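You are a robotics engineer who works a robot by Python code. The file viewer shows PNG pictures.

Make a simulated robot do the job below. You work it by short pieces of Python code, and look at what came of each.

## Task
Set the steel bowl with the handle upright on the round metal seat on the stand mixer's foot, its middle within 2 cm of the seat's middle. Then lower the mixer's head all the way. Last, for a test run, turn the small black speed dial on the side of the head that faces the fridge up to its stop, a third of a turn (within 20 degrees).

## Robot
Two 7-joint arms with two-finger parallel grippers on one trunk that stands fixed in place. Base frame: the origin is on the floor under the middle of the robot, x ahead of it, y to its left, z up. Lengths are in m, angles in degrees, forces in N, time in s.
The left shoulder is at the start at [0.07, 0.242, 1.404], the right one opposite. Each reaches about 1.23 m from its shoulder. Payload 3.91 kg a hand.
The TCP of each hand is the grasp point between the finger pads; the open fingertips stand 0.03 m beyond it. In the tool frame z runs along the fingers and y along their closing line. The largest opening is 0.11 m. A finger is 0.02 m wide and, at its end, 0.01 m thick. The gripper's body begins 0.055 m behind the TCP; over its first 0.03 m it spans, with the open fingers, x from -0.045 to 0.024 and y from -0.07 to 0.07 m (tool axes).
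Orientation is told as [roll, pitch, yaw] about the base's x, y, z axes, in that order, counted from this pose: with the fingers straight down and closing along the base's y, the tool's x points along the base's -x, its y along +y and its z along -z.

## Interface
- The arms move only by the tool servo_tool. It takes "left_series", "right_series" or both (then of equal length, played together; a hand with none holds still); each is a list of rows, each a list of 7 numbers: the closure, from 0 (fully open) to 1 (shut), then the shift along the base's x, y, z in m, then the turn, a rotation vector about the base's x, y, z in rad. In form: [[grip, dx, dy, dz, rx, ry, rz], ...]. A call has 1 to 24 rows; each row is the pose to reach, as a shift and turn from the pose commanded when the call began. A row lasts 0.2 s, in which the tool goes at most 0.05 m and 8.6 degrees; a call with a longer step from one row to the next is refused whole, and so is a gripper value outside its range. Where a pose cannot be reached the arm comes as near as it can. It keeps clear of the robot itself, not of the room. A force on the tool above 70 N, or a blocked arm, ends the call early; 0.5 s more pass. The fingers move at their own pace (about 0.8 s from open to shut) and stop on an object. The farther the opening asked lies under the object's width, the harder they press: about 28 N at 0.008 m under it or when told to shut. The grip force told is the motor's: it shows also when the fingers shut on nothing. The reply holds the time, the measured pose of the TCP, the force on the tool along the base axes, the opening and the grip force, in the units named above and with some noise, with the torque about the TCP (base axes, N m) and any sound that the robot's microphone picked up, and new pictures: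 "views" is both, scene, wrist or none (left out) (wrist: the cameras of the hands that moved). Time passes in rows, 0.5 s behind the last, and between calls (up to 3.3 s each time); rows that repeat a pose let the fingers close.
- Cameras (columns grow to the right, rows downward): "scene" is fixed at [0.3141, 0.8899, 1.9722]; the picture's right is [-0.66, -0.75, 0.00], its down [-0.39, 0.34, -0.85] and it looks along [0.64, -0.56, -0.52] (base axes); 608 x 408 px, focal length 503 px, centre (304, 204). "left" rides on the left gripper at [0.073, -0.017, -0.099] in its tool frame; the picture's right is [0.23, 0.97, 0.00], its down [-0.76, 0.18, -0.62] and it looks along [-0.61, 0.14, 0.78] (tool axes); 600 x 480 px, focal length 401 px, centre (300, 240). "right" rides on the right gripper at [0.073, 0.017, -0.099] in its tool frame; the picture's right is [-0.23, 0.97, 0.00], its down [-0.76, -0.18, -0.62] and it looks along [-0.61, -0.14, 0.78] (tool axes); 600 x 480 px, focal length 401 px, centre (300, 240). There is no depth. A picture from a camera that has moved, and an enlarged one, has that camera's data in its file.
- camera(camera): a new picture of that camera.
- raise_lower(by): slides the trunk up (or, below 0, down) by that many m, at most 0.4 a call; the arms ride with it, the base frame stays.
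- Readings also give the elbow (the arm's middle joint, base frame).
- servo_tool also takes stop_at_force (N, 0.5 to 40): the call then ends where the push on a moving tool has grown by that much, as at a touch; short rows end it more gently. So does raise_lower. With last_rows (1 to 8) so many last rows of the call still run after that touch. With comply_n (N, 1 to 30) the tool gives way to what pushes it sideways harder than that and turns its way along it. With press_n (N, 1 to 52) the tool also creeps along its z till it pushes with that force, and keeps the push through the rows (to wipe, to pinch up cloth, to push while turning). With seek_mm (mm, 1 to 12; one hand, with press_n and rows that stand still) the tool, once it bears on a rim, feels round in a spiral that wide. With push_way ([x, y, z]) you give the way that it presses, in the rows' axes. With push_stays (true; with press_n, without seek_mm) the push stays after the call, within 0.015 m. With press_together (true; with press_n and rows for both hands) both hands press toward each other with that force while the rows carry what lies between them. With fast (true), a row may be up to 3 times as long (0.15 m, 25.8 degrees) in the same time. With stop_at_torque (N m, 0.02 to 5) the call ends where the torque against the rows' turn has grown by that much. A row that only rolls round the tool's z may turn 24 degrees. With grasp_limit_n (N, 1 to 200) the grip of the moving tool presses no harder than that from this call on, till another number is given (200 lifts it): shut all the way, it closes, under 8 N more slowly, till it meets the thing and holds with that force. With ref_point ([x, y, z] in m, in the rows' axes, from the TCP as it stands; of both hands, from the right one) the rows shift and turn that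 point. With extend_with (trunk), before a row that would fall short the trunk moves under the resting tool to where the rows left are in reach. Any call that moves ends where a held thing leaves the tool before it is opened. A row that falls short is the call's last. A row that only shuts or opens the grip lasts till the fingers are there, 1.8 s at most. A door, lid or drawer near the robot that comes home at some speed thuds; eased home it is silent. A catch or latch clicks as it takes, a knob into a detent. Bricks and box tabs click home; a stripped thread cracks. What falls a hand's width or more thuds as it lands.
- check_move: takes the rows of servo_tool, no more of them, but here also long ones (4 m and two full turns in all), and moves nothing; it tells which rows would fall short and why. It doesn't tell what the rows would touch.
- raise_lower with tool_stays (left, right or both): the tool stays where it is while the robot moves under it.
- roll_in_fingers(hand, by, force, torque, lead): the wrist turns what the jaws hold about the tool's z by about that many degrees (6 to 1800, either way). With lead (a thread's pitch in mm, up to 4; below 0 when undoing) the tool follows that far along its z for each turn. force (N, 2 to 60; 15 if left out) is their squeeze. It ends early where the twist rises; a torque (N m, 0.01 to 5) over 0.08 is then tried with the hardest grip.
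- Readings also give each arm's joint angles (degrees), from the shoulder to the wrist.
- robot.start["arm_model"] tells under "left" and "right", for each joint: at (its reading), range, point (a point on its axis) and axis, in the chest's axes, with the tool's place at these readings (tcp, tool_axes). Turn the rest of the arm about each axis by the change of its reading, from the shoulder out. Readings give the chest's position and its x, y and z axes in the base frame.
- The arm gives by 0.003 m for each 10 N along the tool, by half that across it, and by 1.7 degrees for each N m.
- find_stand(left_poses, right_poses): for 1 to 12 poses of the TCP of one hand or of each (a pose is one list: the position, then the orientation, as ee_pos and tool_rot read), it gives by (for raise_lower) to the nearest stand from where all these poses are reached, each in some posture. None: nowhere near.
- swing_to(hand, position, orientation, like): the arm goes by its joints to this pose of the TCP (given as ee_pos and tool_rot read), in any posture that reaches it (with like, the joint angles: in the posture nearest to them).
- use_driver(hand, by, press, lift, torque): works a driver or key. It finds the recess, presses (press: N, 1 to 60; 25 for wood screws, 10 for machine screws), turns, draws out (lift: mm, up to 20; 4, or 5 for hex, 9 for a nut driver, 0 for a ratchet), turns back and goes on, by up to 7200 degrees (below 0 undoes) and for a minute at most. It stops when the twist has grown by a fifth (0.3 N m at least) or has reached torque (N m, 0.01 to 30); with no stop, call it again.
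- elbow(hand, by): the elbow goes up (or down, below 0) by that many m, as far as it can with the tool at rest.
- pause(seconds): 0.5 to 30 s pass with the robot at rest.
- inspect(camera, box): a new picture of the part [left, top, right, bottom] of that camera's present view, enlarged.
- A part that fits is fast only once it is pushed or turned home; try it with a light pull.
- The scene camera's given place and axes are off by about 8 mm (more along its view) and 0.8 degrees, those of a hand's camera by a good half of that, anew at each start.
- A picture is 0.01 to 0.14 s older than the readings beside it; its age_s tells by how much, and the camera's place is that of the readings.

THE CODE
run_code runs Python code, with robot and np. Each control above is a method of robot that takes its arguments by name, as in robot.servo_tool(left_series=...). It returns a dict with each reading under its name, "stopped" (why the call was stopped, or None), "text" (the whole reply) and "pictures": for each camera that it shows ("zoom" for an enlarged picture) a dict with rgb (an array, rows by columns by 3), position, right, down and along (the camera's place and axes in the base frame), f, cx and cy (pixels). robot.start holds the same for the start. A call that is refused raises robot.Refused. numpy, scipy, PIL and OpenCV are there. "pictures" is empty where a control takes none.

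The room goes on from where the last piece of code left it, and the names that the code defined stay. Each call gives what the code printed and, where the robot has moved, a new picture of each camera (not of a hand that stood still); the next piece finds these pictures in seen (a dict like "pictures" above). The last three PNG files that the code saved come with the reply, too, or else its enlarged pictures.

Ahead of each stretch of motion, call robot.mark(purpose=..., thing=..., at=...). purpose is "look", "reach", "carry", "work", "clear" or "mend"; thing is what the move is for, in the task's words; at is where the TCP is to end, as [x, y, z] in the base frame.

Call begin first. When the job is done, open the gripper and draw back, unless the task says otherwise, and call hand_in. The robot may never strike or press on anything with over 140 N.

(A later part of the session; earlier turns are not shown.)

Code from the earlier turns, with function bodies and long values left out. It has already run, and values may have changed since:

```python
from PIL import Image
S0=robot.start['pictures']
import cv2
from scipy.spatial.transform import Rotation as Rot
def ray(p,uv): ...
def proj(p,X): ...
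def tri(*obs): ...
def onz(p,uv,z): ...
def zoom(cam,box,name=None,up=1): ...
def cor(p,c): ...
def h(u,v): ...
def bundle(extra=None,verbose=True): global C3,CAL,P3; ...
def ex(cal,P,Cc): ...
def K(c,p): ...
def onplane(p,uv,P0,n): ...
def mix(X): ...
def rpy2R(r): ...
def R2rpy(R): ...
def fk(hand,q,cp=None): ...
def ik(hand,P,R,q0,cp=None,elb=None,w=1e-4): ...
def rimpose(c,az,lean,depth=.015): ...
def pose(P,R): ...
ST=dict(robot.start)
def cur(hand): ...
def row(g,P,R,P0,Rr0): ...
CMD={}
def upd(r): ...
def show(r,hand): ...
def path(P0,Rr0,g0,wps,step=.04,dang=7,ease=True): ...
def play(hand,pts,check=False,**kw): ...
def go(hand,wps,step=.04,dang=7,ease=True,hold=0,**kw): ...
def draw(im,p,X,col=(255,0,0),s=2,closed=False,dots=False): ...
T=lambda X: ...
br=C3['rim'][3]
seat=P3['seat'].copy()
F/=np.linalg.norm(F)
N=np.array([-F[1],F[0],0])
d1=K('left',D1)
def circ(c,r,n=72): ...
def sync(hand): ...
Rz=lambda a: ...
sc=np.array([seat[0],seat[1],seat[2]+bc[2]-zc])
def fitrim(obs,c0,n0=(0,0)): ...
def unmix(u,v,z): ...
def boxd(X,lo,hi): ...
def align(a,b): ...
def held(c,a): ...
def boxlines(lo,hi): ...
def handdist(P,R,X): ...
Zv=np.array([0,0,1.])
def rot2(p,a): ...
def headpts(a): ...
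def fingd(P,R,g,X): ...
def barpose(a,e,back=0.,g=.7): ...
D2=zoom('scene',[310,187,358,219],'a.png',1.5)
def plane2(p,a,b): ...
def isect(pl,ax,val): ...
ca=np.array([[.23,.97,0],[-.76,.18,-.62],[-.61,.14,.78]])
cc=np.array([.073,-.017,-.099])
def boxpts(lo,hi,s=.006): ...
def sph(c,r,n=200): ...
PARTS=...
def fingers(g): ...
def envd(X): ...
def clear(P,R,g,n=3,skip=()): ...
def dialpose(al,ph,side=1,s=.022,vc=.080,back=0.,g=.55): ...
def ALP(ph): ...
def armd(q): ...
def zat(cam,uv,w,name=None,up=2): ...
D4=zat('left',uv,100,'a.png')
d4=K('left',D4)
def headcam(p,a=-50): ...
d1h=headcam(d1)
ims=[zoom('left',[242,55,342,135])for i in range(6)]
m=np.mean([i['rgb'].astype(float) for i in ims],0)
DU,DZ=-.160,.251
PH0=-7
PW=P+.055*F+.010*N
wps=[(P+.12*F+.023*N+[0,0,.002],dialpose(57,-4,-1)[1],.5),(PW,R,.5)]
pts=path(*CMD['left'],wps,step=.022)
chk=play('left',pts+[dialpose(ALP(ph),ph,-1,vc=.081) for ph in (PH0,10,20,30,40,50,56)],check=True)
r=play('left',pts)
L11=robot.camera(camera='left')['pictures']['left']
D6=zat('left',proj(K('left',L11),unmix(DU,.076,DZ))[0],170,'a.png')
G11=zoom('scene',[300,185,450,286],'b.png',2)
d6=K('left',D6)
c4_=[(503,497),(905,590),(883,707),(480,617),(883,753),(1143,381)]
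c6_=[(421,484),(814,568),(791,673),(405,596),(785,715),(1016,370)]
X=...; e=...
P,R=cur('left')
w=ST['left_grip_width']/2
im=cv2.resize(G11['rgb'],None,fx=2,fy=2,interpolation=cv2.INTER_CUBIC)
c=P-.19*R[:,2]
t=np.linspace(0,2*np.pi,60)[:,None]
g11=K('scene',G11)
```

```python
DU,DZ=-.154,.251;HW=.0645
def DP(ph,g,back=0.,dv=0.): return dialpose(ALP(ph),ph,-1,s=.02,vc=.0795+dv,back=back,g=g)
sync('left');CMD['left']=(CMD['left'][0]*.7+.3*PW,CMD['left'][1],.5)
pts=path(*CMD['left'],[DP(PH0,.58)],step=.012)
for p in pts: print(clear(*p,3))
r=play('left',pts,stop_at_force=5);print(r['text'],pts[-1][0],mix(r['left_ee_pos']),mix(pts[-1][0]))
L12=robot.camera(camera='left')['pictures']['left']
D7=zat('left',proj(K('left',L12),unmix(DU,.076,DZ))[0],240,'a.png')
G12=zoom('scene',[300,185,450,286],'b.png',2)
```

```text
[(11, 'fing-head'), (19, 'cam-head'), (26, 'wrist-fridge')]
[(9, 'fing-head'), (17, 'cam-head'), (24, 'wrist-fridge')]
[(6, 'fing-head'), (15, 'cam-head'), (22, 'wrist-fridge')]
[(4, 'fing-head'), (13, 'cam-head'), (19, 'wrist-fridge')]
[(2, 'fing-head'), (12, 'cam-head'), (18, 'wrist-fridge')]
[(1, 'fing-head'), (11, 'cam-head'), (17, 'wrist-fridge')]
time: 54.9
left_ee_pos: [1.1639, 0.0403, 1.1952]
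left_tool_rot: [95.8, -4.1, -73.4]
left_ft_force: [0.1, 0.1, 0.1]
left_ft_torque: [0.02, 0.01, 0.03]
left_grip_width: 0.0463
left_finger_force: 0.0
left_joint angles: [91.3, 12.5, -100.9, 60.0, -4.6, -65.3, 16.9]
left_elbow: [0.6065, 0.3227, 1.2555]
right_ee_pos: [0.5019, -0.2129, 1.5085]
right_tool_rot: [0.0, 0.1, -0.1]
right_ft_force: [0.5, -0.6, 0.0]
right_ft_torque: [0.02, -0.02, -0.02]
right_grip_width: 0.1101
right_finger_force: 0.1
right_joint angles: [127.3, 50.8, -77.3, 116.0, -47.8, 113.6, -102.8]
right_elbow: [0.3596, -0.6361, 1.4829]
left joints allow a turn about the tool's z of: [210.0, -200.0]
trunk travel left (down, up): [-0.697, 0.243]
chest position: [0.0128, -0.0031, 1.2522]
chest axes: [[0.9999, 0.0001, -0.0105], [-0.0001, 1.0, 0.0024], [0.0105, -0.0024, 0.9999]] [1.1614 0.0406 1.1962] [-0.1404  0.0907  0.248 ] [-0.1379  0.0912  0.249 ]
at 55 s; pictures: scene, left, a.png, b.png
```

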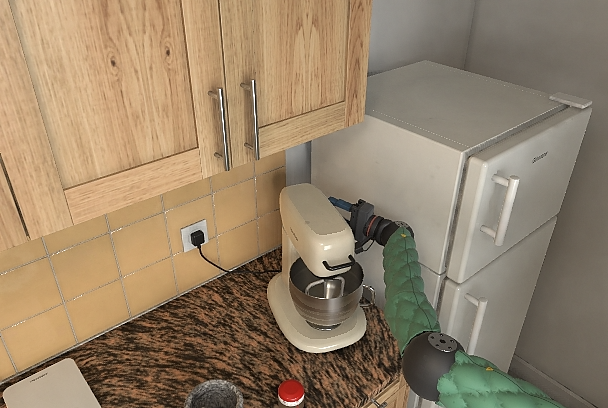

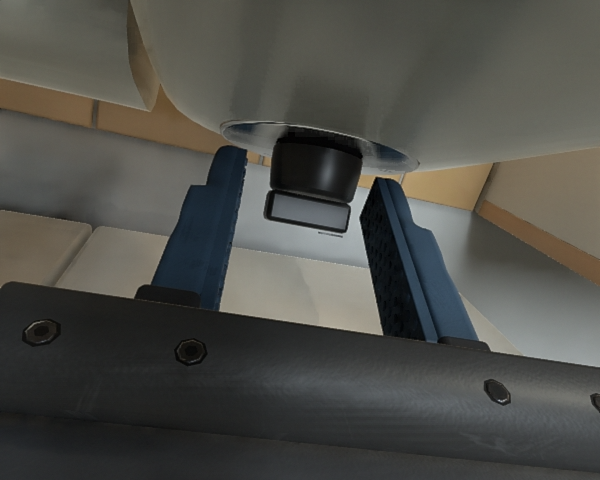

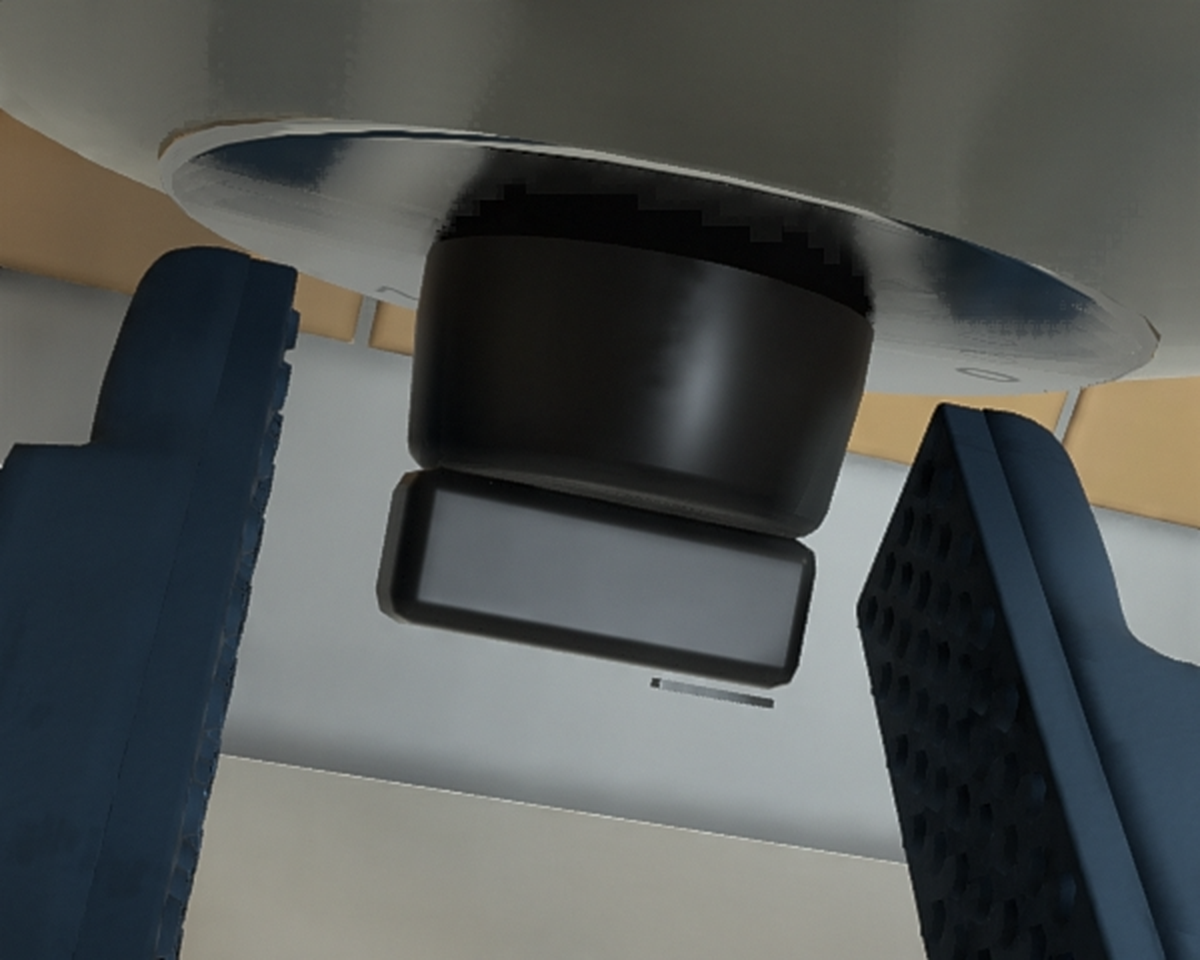

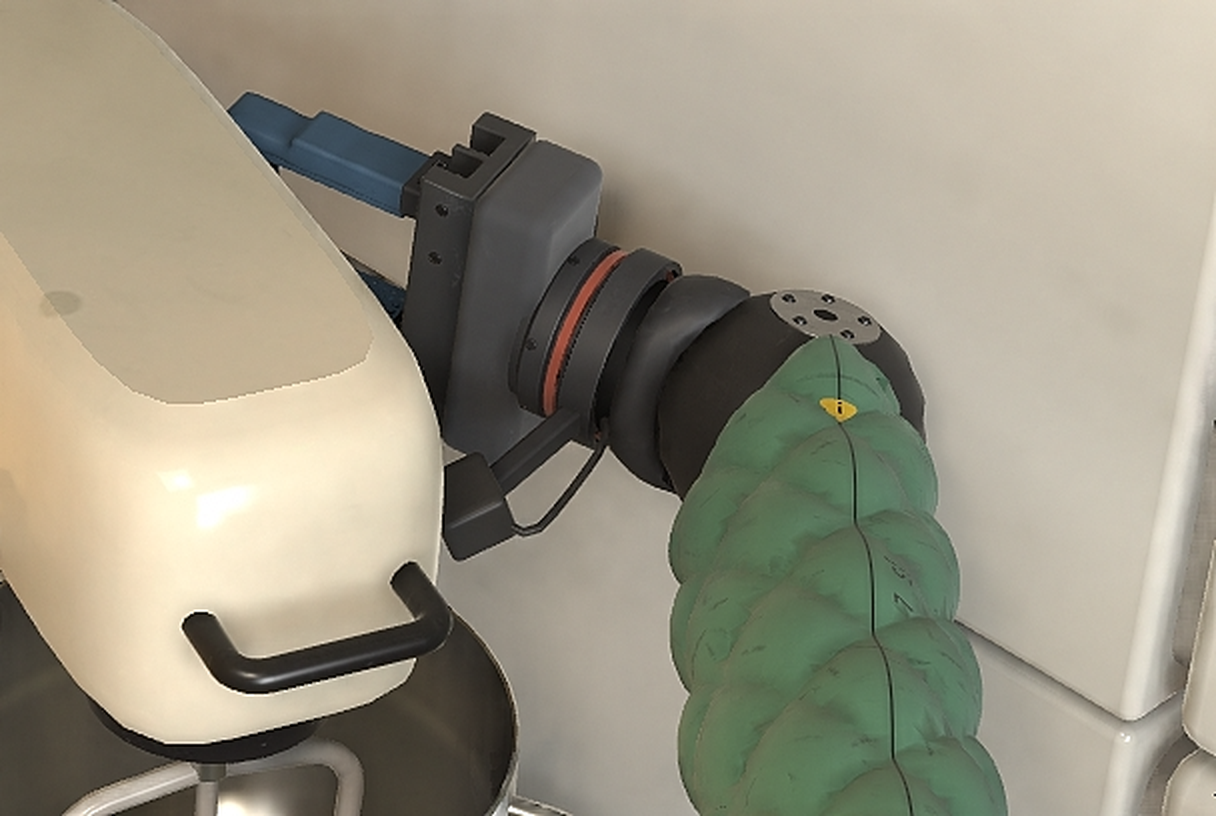

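```python
d7=K('left',D7);c7_=[(434,490),(803,563),(781,667),(418,598)]
P,R=cur('left')
for u in (-.144,-.148,-.152,-.156,-.16):
    o=[]
    for d_,cs in ((d4,c4_),(d6,c6_),(d7,c7_)):
        a=np.array([mix(onplane(d_,h(*p),seat+u*F,F)) for p in cs[:4]]);o.append((round(float(a[1,2]-a[0,2]+a[2,2]-a[3,2])/2,5),a.mean(0)[1:]))
    print(u,o)
for u in (-.15,-.154,-.158):
    X=np.array([onplane(d7,h(*p),seat+u*F,F) for p in [(428,250),(874,326),(411,455),(824,527)]])
    print(u,mix(X[:2].mean(0)),mix(X[2:].mean(0)),np.linalg.norm(X[0]-X[1]),'in tool',(X[:2].mean(0)-P)@R,(X[2:].mean(0)-P)@R)
```

```text
-0.144 [(0.0264, array([0.0832, 0.2518])), (0.02642, array([0.0837, 0.2495])), (0.02606, array([0.0831, 0.2504]))]
-0.148 [(0.02673, array([0.0828, 0.252 ])), (0.027, array([0.0834, 0.2504])), (0.02686, array([0.0829, 0.2515]))]
-0.152 [(0.02706, array([0.0823, 0.2523])), (0.02758, array([0.0831, 0.2512])), (0.02767, array([0.0827, 0.2527]))]
-0.156 [(0.02739, array([0.0818, 0.2525])), (0.02816, array([0.0828, 0.252 ])), (0.02847, array([0.0825, 0.2538]))]
-0.16 [(0.02772, array([0.0813, 0.2527])), (0.02874, array([0.0825, 0.2529])), (0.02928, array([0.0824, 0.255 ]))]
-0.15 [-0.15    0.0623  0.2514] [-0.15    0.0766  0.2516] 0.03290442413939332 in tool [0.017  0.0021 0.0248] [0.0054 0.0023 0.0164]
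-0.154 [-0.154   0.0615  0.2525] [-0.154   0.0762  0.2528] 0.0338752912349378 in tool [0.0152 0.0027 0.0286] [0.0033 0.003  0.0199]
-0.158 [-0.158   0.0607  0.2537] [-0.158   0.0759  0.2539] 0.03484615833048207 in tool [0.0134 0.0034 0.0324] [0.0012 0.0036 0.0234]
at 55 s; pictures: none, as the robot has not moved
```

```python
DU,DZ=-.1535,.2523
def DP(ph,g,back=0.,dv=0.): return dialpose(ALP(ph),ph,-1,s=.018,vc=.080+dv,back=back,g=g)
sync('left')
robot.mark(purpose='work',thing='speed dial',at=DP(55,1)[0].tolist())
r=play('left',[DP(PH0,.64),DP(PH0,1.)],grasp_limit_n=20);print(r['left_grip_width'],r['left_finger_force'],r['left_ft_force'],r['left_ft_torque'],mix(r['left_ee_pos']))
assert r['stopped'] is None and .024<r['left_grip_width']<.04 and np.linalg.norm(r['left_ft_force'])<12
pts=[DP(ph,1.) for ph in (-5,-1,4,9,14,19,24,29,34,39,44,49,53,55)]
print([clear(*p,1,skip=('fing-head',)) for p in pts])
assert play('left',pts,check=True)[0].startswith('every')
r=play('left',pts,stop_at_torque=.6,stop_at_force=18);print(r['text'],mix(r['left_ee_pos']),mix(pts[-1][0]))
L13=robot.camera(camera='left')['pictures']['left']
D8=zat('left',proj(K('left',L13),unmix(DU,.076,DZ))[0],240,'a.png')
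G13=zoom('scene',[290,145,470,266],'b.png',2)
```

```text
0.0311 16.8 [-1.3, 0.2, -6.5] [0.18, 0.15, 0.01] [-0.139   0.0909  0.2487]
[[(10, 'cam-head')], [(10, 'cam-head')], [(10, 'cam-head')], [(9, 'cam-head')], [(9, 'cam-head')], [(10, 'cam-head')], [(10, 'cam-head')], [(10, 'cam-head')], [(11, 'cam-head')], [(16, 'cam-head')], [(23, 'cam-head')], [(25, 'body-head')], [(23, 'body-head')], [(22, 'body-head')]]
time: 59.6
left_ee_pos: [1.1685, 0.0412, 1.2134]
left_tool_rot: [37.2, 19.6, -95.4]
left_ft_force: [0.8, 3.7, -7.2]
left_ft_torque: [0.11, 0.06, 0.01]
left_grip_width: 0.0312
left_finger_force: 16.8
left_joint angles: [97.1, 6.1, -90.7, 41.4, 60.0, -71.0, -62.0]
left_elbow: [0.6092, 0.2665, 1.3217]
right_ee_pos: [0.5017, -0.2131, 1.5084]
right_tool_rot: [0.0, 0.1, -0.1]
right_ft_force: [-0.4, -0.4, -0.1]
right_ft_torque: [-0.05, 0.01, 0.03]
right_grip_width: 0.1101
right_finger_force: 0.0
right_joint angles: [127.4, 50.9, -77.2, 116.2, -47.7, 113.6, -102.6]
right_elbow: [0.3605, -0.6391, 1.4845]
left joints allow a turn about the tool's z of: [110.0, -240.0]
trunk travel left (down, up): [-0.697, 0.243]
chest position: [0.0153, -0.0042, 1.2512]
chest axes: [[0.9999, 0.0003, -0.0118], [-0.0003, 1.0, 0.0025], [0.0118, -0.0025, 0.9999]]
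heard: click [-0.1444  0.0883  0.2662] [-0.1441  0.0873  0.2658]
at 62 s; pictures: scene, left, a.png, b.png
```

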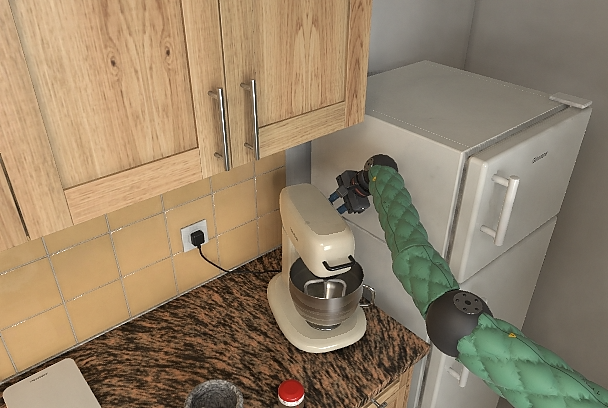

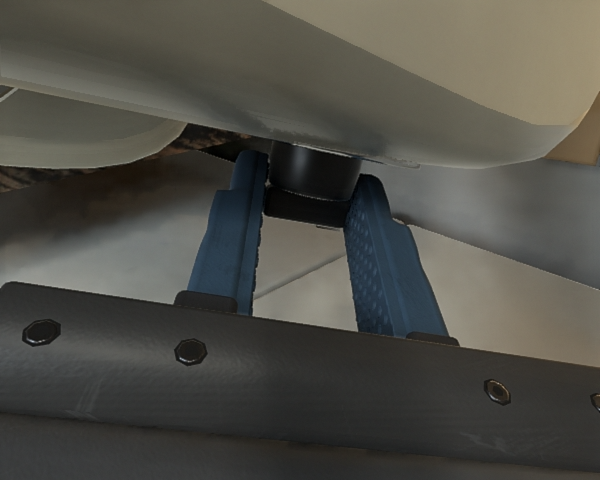

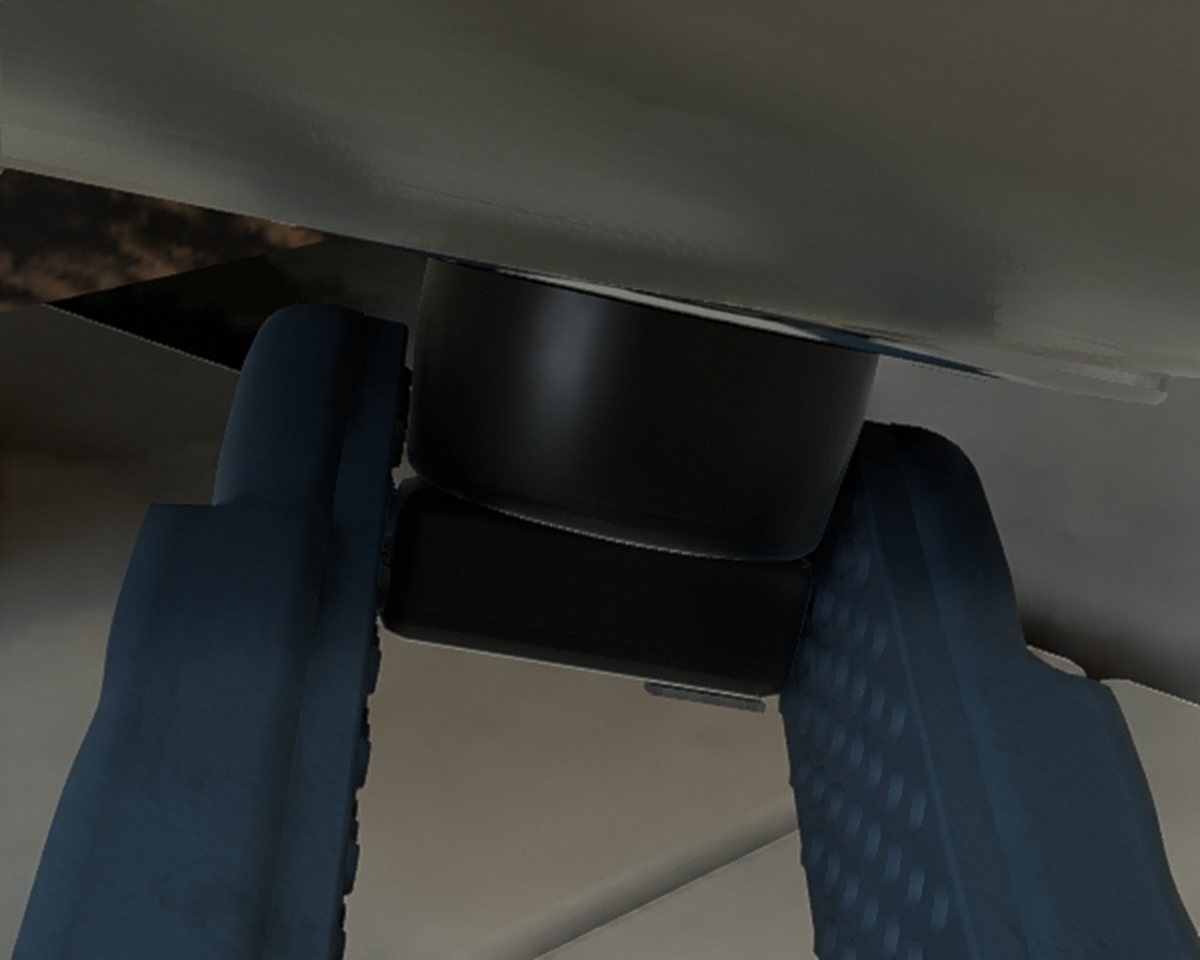

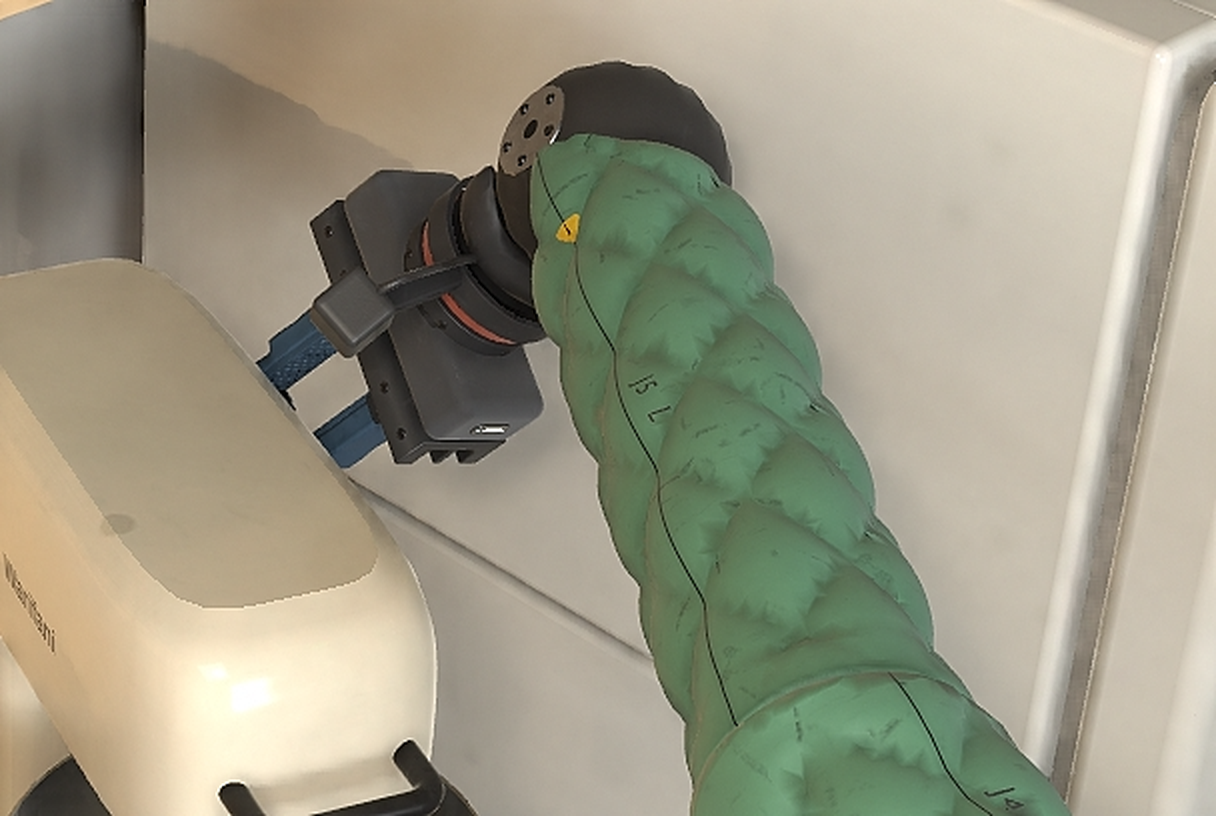

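```python
DZ-=.001
pts=[DP(55,.58)]+[DP(ph,.58,dv=.001) for ph in (52,46,39,32,25,18,11,4,-2,-6)]+[DP(-8,.62)]
print(min(clear(*p,1,skip=('fing-head',))[0] for p in pts))
assert play('left',pts,check=True)[0].startswith('every')
r=play('left',pts+[DP(-8,1.)],views='wrist');print(r['text']);L14=r['pictures']['left']
Image.fromarray(L14['rgb'][80:300,170:450]).resize((1120,880),Image.LANCZOS).save('c.png')
assert r['stopped'] is None and .024<r['left_grip_width']<.04 and np.linalg.norm(r['left_ft_force'])<12
pts=[DP(ph,1.) for ph in (-6,-2,3,8,13,18,23,28,33,38,42,46,49,51,53,55,57,58.5)]
assert play('left',pts,check=True)[0].startswith('every')
r=play('left',pts,stop_at_torque=.35,stop_at_force=18);print(r['text'])
d=-cur('left')[1][:,2];print('phi',np.degrees(np.arctan2(d[2],d@F)))
L15=robot.camera(camera='left')['pictures']['left']
D9=zat('left',proj(K('left',L15),unmix(DU,.076,DZ))[0],240,'a.png')
```

```text
(10, 'cam-head')
time: 68.9
left_ee_pos: [1.1601, 0.0381, 1.1957]
left_tool_rot: [96.3, -4.6, -74.2]
left_ft_force: [-0.2, -0.2, -2.5]
left_ft_torque: [0.14, 0.08, 0.02]
left_grip_width: 0.0306
left_finger_force: 16.3
left_joint angles: [91.2, 12.9, -101.0, 61.1, -5.4, -65.6, 17.8]
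left_elbow: [0.6046, 0.327, 1.2601]
right_ee_pos: [0.5021, -0.2128, 1.5085]
right_tool_rot: [0.0, 0.1, -0.1]
right_ft_force: [0.1, -0.7, 0.1]
right_ft_torque: [0.03, -0.01, 0.01]
right_grip_width: 0.1101
right_finger_force: 0.1
right_joint angles: [127.2, 50.9, -77.2, 116.3, -47.8, 113.5, -102.7]
right_elbow: [0.3605, -0.6391, 1.4845]
left joints allow a turn about the tool's z of: [210.0, -200.0]
trunk travel left (down, up): [-0.698, 0.242]
chest position: [0.0139, -0.003, 1.2539]
chest axes: [[0.9999, 0.0, -0.0114], [0.0, 1.0, 0.0023], [0.0114, -0.0023, 0.9999]]
time: 74.8
left_ee_pos: [1.167, 0.0401, 1.2152]
left_tool_rot: [33.8, 18.9, -97.1]
left_ft_force: [5.6, 1.4, 5.2]
left_ft_torque: [-0.03, -0.37, -0.07]
left_grip_width: 0.0306
left_finger_force: 16.3
left_joint angles: [96.9, 4.7, -89.1, 38.0, 62.2, -72.6, -66.2]
left_elbow: [0.6097, 0.2493, 1.3205]
right_ee_pos: [0.5021, -0.2128, 1.5084]
right_tool_rot: [0.0, 0.1, -0.1]
right_ft_force: [0.5, 0.0, 0.9]
right_ft_torque: [-0.02, 0.01, 0.02]
right_grip_width: 0.1101
right_finger_force: 0.0
right_joint angles: [127.2, 50.8, -77.2, 116.2, -47.9, 113.6, -102.7]
right_elbow: [0.3635, -0.641, 1.4847]
left joints allow a turn about the tool's z of: [100.0, -250.0]
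trunk travel left (down, up): [-0.698, 0.242]
chest position: [0.0139, -0.0037, 1.2528]
chest axes: [[0.9999, 0.0001, -0.0106], [-0.0001, 1.0, 0.0027], [0.0106, -0.0027, 0.9999]]
heard: click
phi 58.28703603069365
at 76 s; pictures: scene, left, c.png, a.png
```

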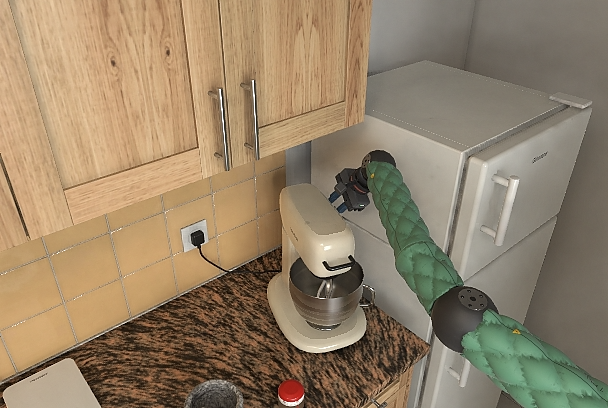

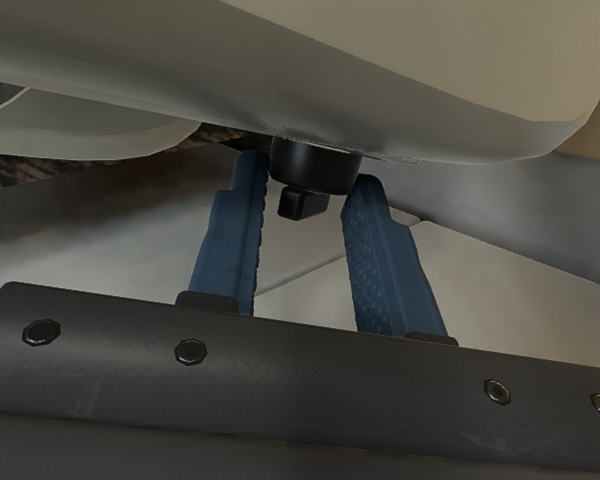

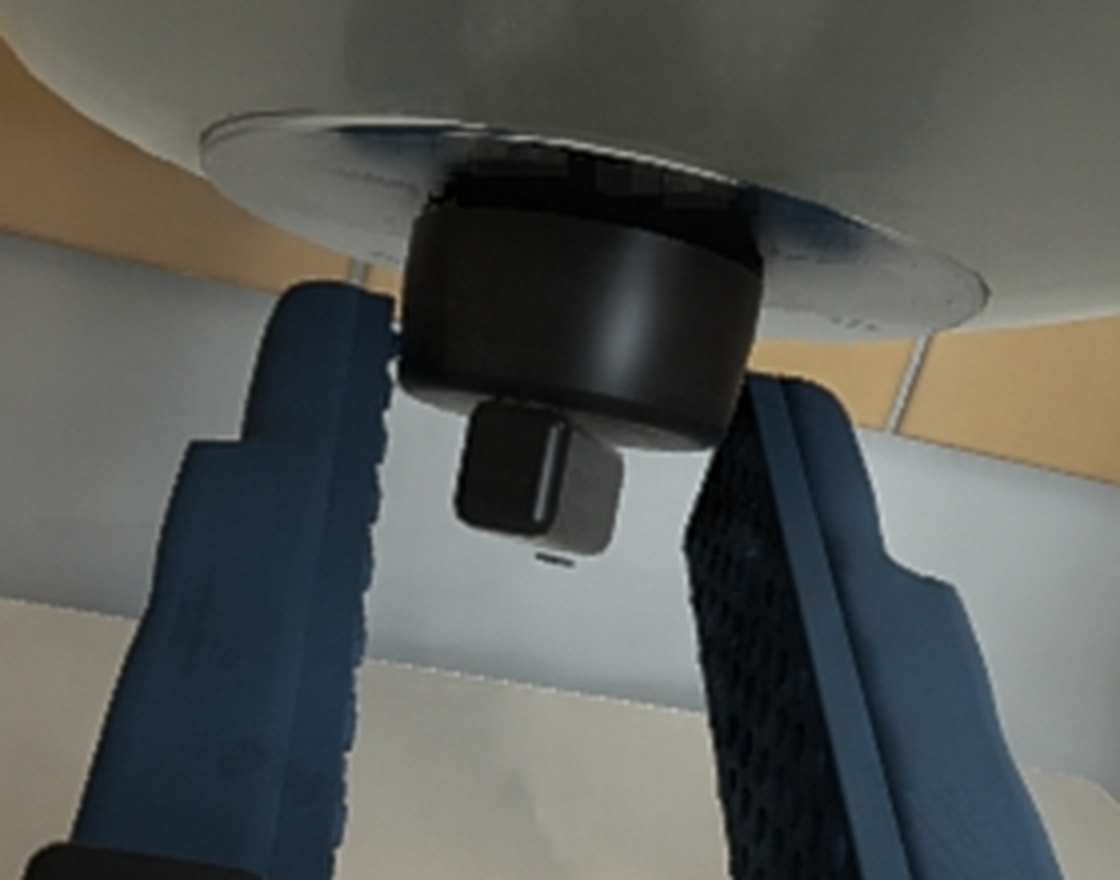

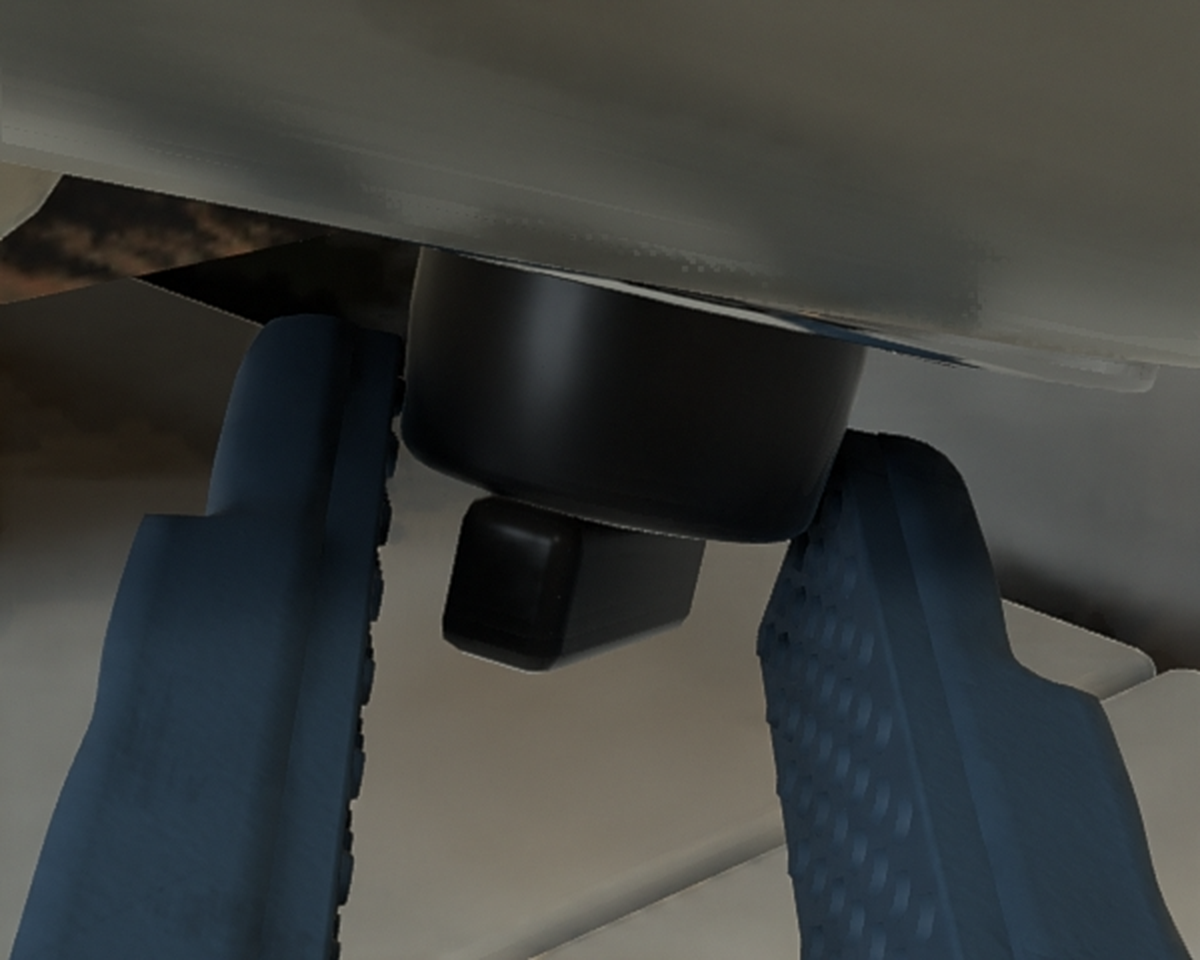

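```python
d9=K('left',D9)
def ribpts(a,u=DU,z=DZ,hw=.0045,hl=.0155,v0=.078,v1=.088):
    a=np.radians(a);e1=np.cos(a)*Zv-np.sin(a)*F;e2=np.cross(N,e1)
    return [unmix(u,0,z)+l[:,:1]*e1+l[:,1:2]*e2+l[:,2:]*N for l in boxlines([-hl,-hw,v0],[hl,hw,v1])]
tiles=[]
for a in (105,120,135):
    im=cv2.resize(np.clip((D9['rgb']/255.)**.55*255,0,255).astype(np.uint8),None,fx=2,fy=2,interpolation=cv2.INTER_CUBIC)
    for l in ribpts(a): draw(im,d9,l,(0,255,0))
    tiles.append(im[350:750,370:800])
Image.fromarray(np.hstack(tiles)).save('a.png')
P,R,_=CMD['left']
wps=[(DP(58.5,.45,back=.035,dv=.004)[0],R,.45),(P+.09*F+.008*N+.075*Zv,R,.3),(P+.27*F+.008*N+.12*Zv,R,0.)]
pts=[(P,R,.5)]+path(P,R,.5,wps,step=.03)
CAB=lambda X:boxd(X,[1.115,-.01,1.465],[1.44,2,2.2]).min()
for p in pts: print(p[0],clear(*p,3),round(min(CAB(X@p[1].T+p[0]) for X in PARTS.values()),3))
print(play('left',pts,check=True))
```

```text
[1.1693 0.0423 1.2126] [(2, 'fing-head'), (20, 'body-head'), (34, 'wrist-fridge')] 0.069
[1.1638 0.0428 1.2235] [(3, 'fing-head'), (23, 'body-head'), (35, 'wrist-fridge')] 0.063
[1.1507 0.0447 1.2425] [(6, 'fing-head'), (33, 'body-head'), (36, 'wrist-fridge')] 0.057
[1.1295 0.0497 1.2611] [(8, 'fing-head'), (41, 'wrist-fridge'), (46, 'body-head')] 0.063
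[1.1046 0.0574 1.2768] [(9, 'fing-head'), (49, 'wrist-fridge'), (59, 'body-head')] 0.078
[1.0789 0.0657 1.2888] [(11, 'fing-head'), (57, 'wrist-fridge'), (69, 'body-head')] 0.078
[1.0535 0.0739 1.2989] [(15, 'fing-head'), (66, 'wrist-fridge'), (79, 'body-head')] 0.088
[1.0276 0.0825 1.3084] [(21, 'fing-head'), (74, 'fing-bar'), (74, 'wrist-fridge')] 0.103
[1.0011 0.0917 1.3169] [(31, 'fing-head'), (77, 'fing-bar'), (84, 'wrist-fridge')] 0.119
[0.974  0.1014 1.324 ] [(51, 'fing-head'), (82, 'fing-bar'), (93, 'wrist-fridge')] 0.139
[0.9463 0.1117 1.3293] [(76, 'fing-head'), (92, 'fing-bar'), (103, 'wrist-fridge')] 0.162
[0.9236 0.1203 1.3319] [(91, 'fing-head'), (104, 'fing-bar'), (112, 'wrist-fridge')] 0.182
[0.9121 0.1247 1.3326] [(94, 'fing-head'), (111, 'fing-bar'), (117, 'wrist-fridge')] 0.193
('every row is in reach', 13)
at 79 s; pictures: scene, a.png
```

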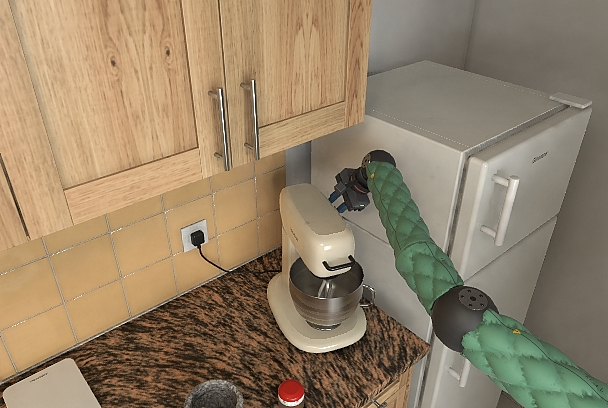

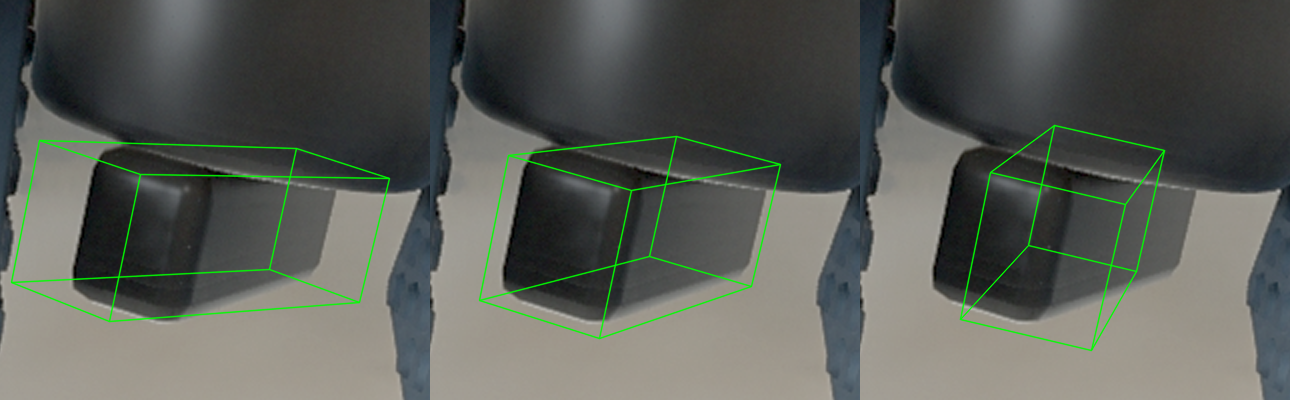

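```python
wps=[(DP(58.5,.45,back=.035,dv=.008)[0],R,.45),(P+.09*F+.016*N+.078*Zv,R,.3),(P+.30*F+.02*N+.125*Zv,R,0.)]
pts=[(P,R,.5)]+path(P,R,.5,wps,step=.03)
assert play('left',pts,check=True)[0].startswith('every') and min(clear(*p,1,skip=('fing-head',))[0][0] for p in pts)>15
robot.mark(purpose='clear',thing='speed dial',at=pts[-1][0].tolist())
r=play('left',pts);print(r['text'])
GE=zoom('scene',[200,172,476,357],None);ge=K('scene',GE)
im=cv2.resize(GE['rgb'],None,fx=2,fy=2,interpolation=cv2.INTER_CUBIC)
draw(im,ge,circ(sc,br,40),dots=True);draw(im,ge,circ(seat,.055,24),(0,255,0),dots=True);Image.fromarray(im).save('a.png')
SE=robot.camera(camera='scene')['pictures']['scene']
Image.fromarray(np.hstack([S0['scene']['rgb'],SE['rgb']])).save('b.png')
LE=robot.camera(camera='left')['pictures']['left'];uv=proj(K('left',LE),unmix(DU,.08,DZ))[0];print(uv)
DE=zat('left',uv,100)
im=cv2.resize(np.clip((DE['rgb']/255.)**.6*255,0,255).astype(np.uint8),None,fx=2,fy=2,interpolation=cv2.INTER_CUBIC)
for l in ribpts(120): draw(im,K('left',DE),l,(0,255,0))
Image.fromarray(im).save('c.png')
```

```text
time: 85.3
left_ee_pos: [0.8785, 0.1232, 1.3382]
left_tool_rot: [33.3, 18.9, -97.3]
left_ft_force: [-0.4, 0.2, 0.1]
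left_ft_torque: [0.01, -0.03, -0.02]
left_grip_width: 0.109
left_finger_force: 0.0
left_joint angles: [105.7, 34.1, -84.9, 97.4, 66.8, -95.7, -43.5]
left_elbow: [0.5239, 0.5157, 1.3837]
right_ee_pos: [0.502, -0.2127, 1.5086]
right_tool_rot: [0.0, 0.1, -0.1]
right_ft_force: [-0.8, 0.6, 0.2]
right_ft_torque: [0.03, 0.01, -0.03]
right_grip_width: 0.1101
right_finger_force: 0.1
right_joint angles: [126.9, 51.0, -77.2, 116.1, -48.0, 113.6, -103.0]
right_elbow: [0.36, -0.6403, 1.4822]
left joints allow a turn about the tool's z of: [130.0, -230.0]
trunk travel left (down, up): [-0.699, 0.241]
chest position: [0.012, -0.0004, 1.2526]
chest axes: [[1.0, 0.0, -0.0091], [0.0, 1.0, 0.001], [0.0091, -0.001, 1.0]]
[465.1946 167.9964]
at 88 s; pictures: scene, left, a.png, b.png, c.png
```

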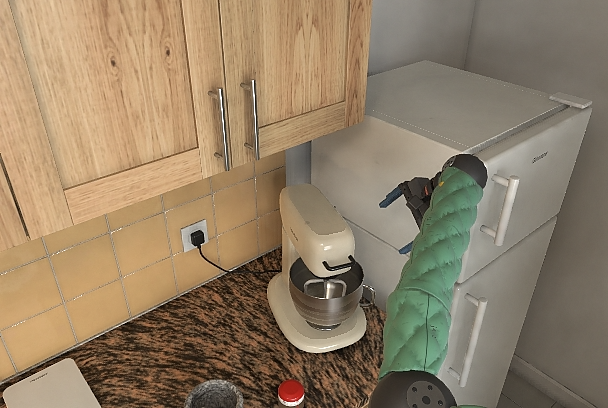

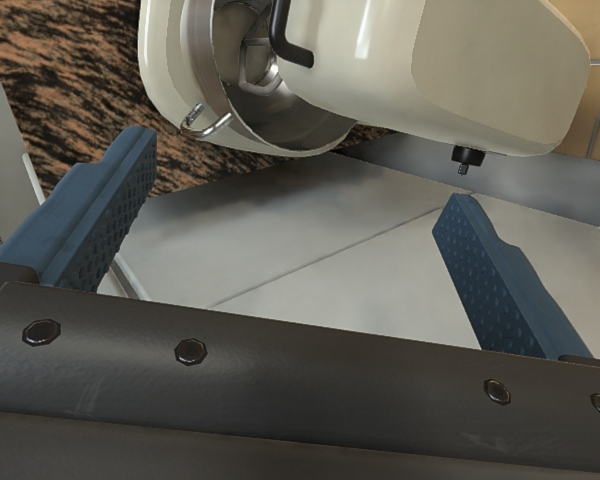

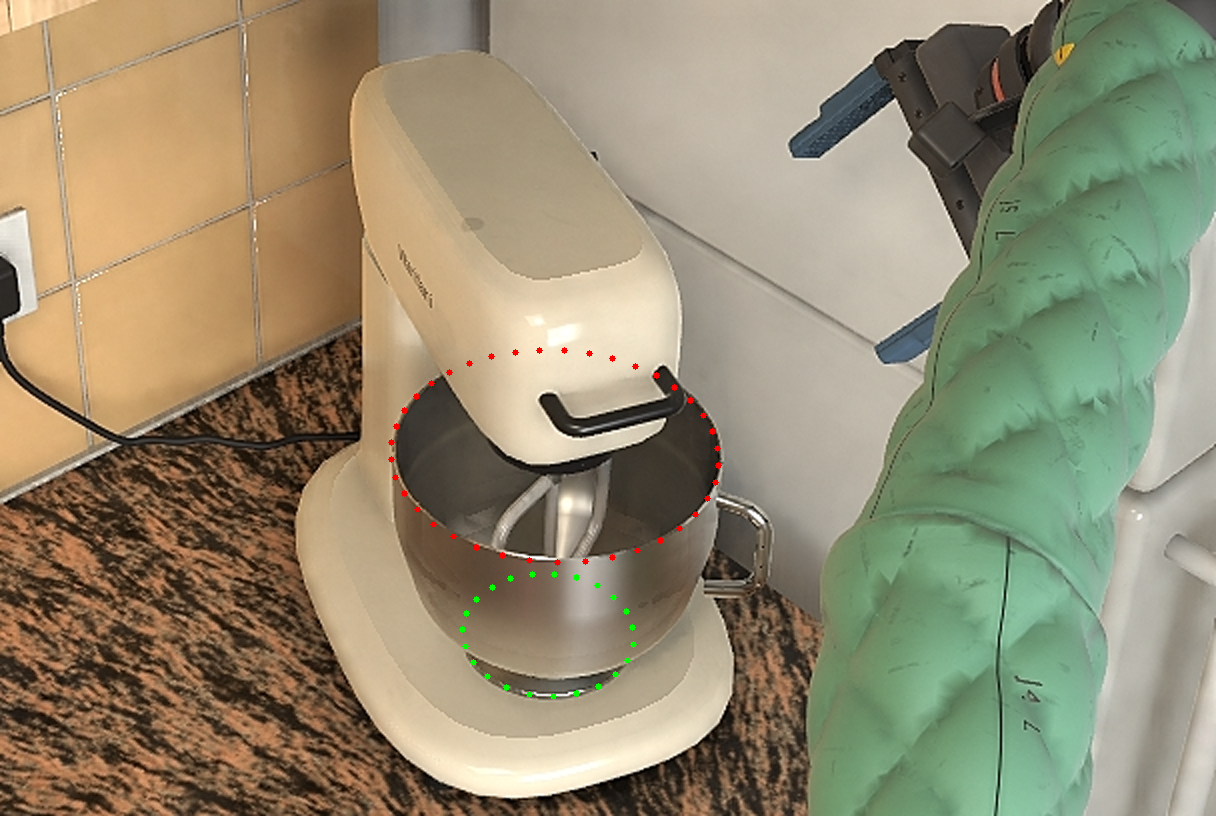

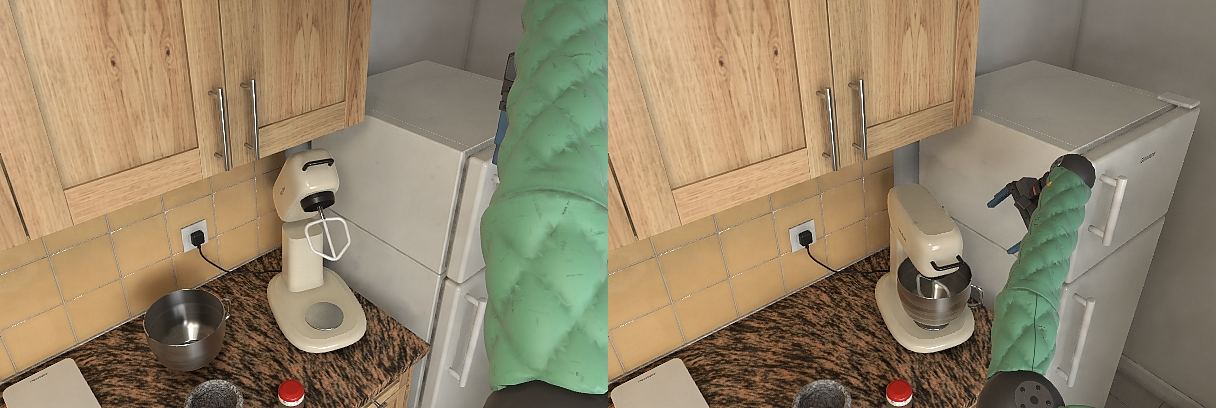

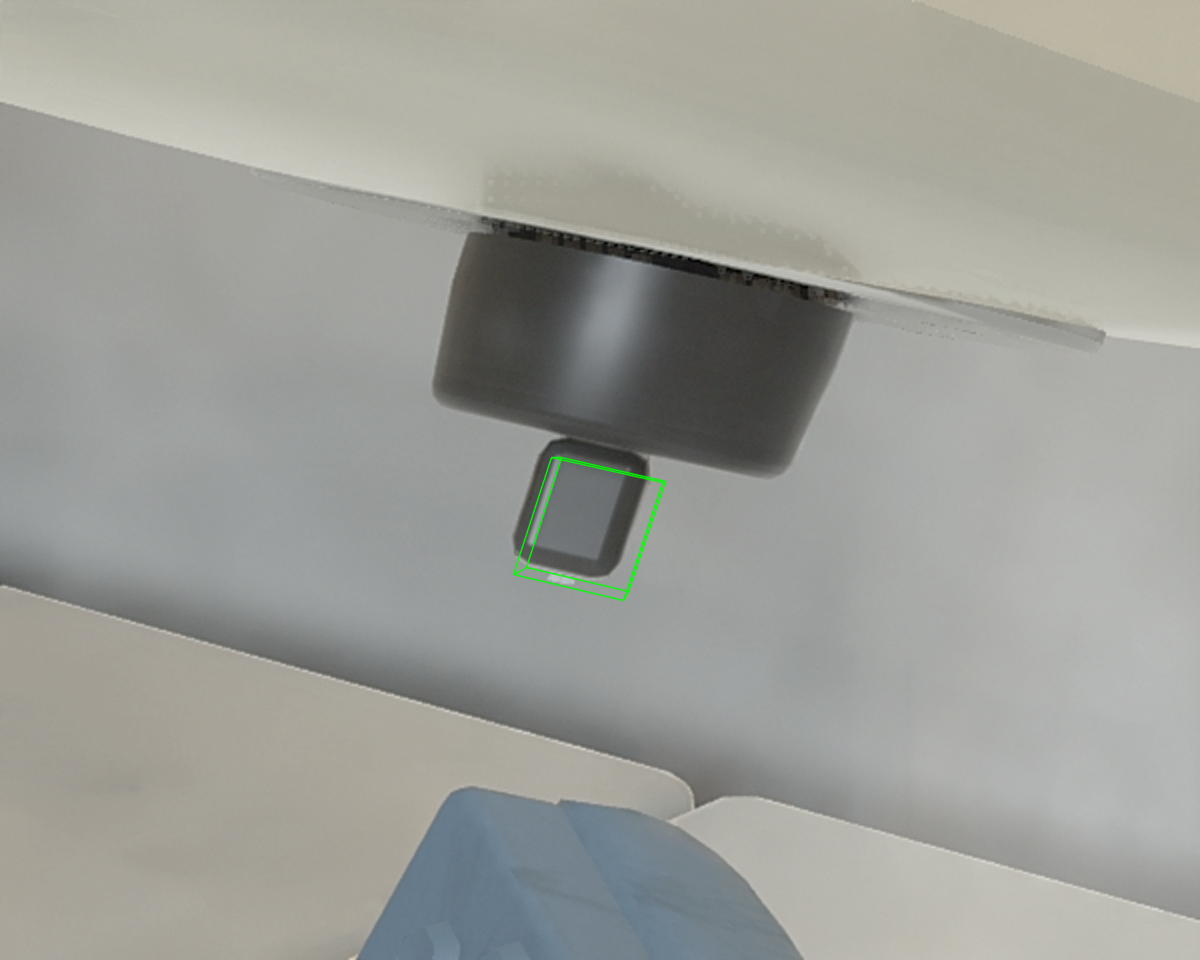

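Request:
hand_in()

```text
Handed in.
```

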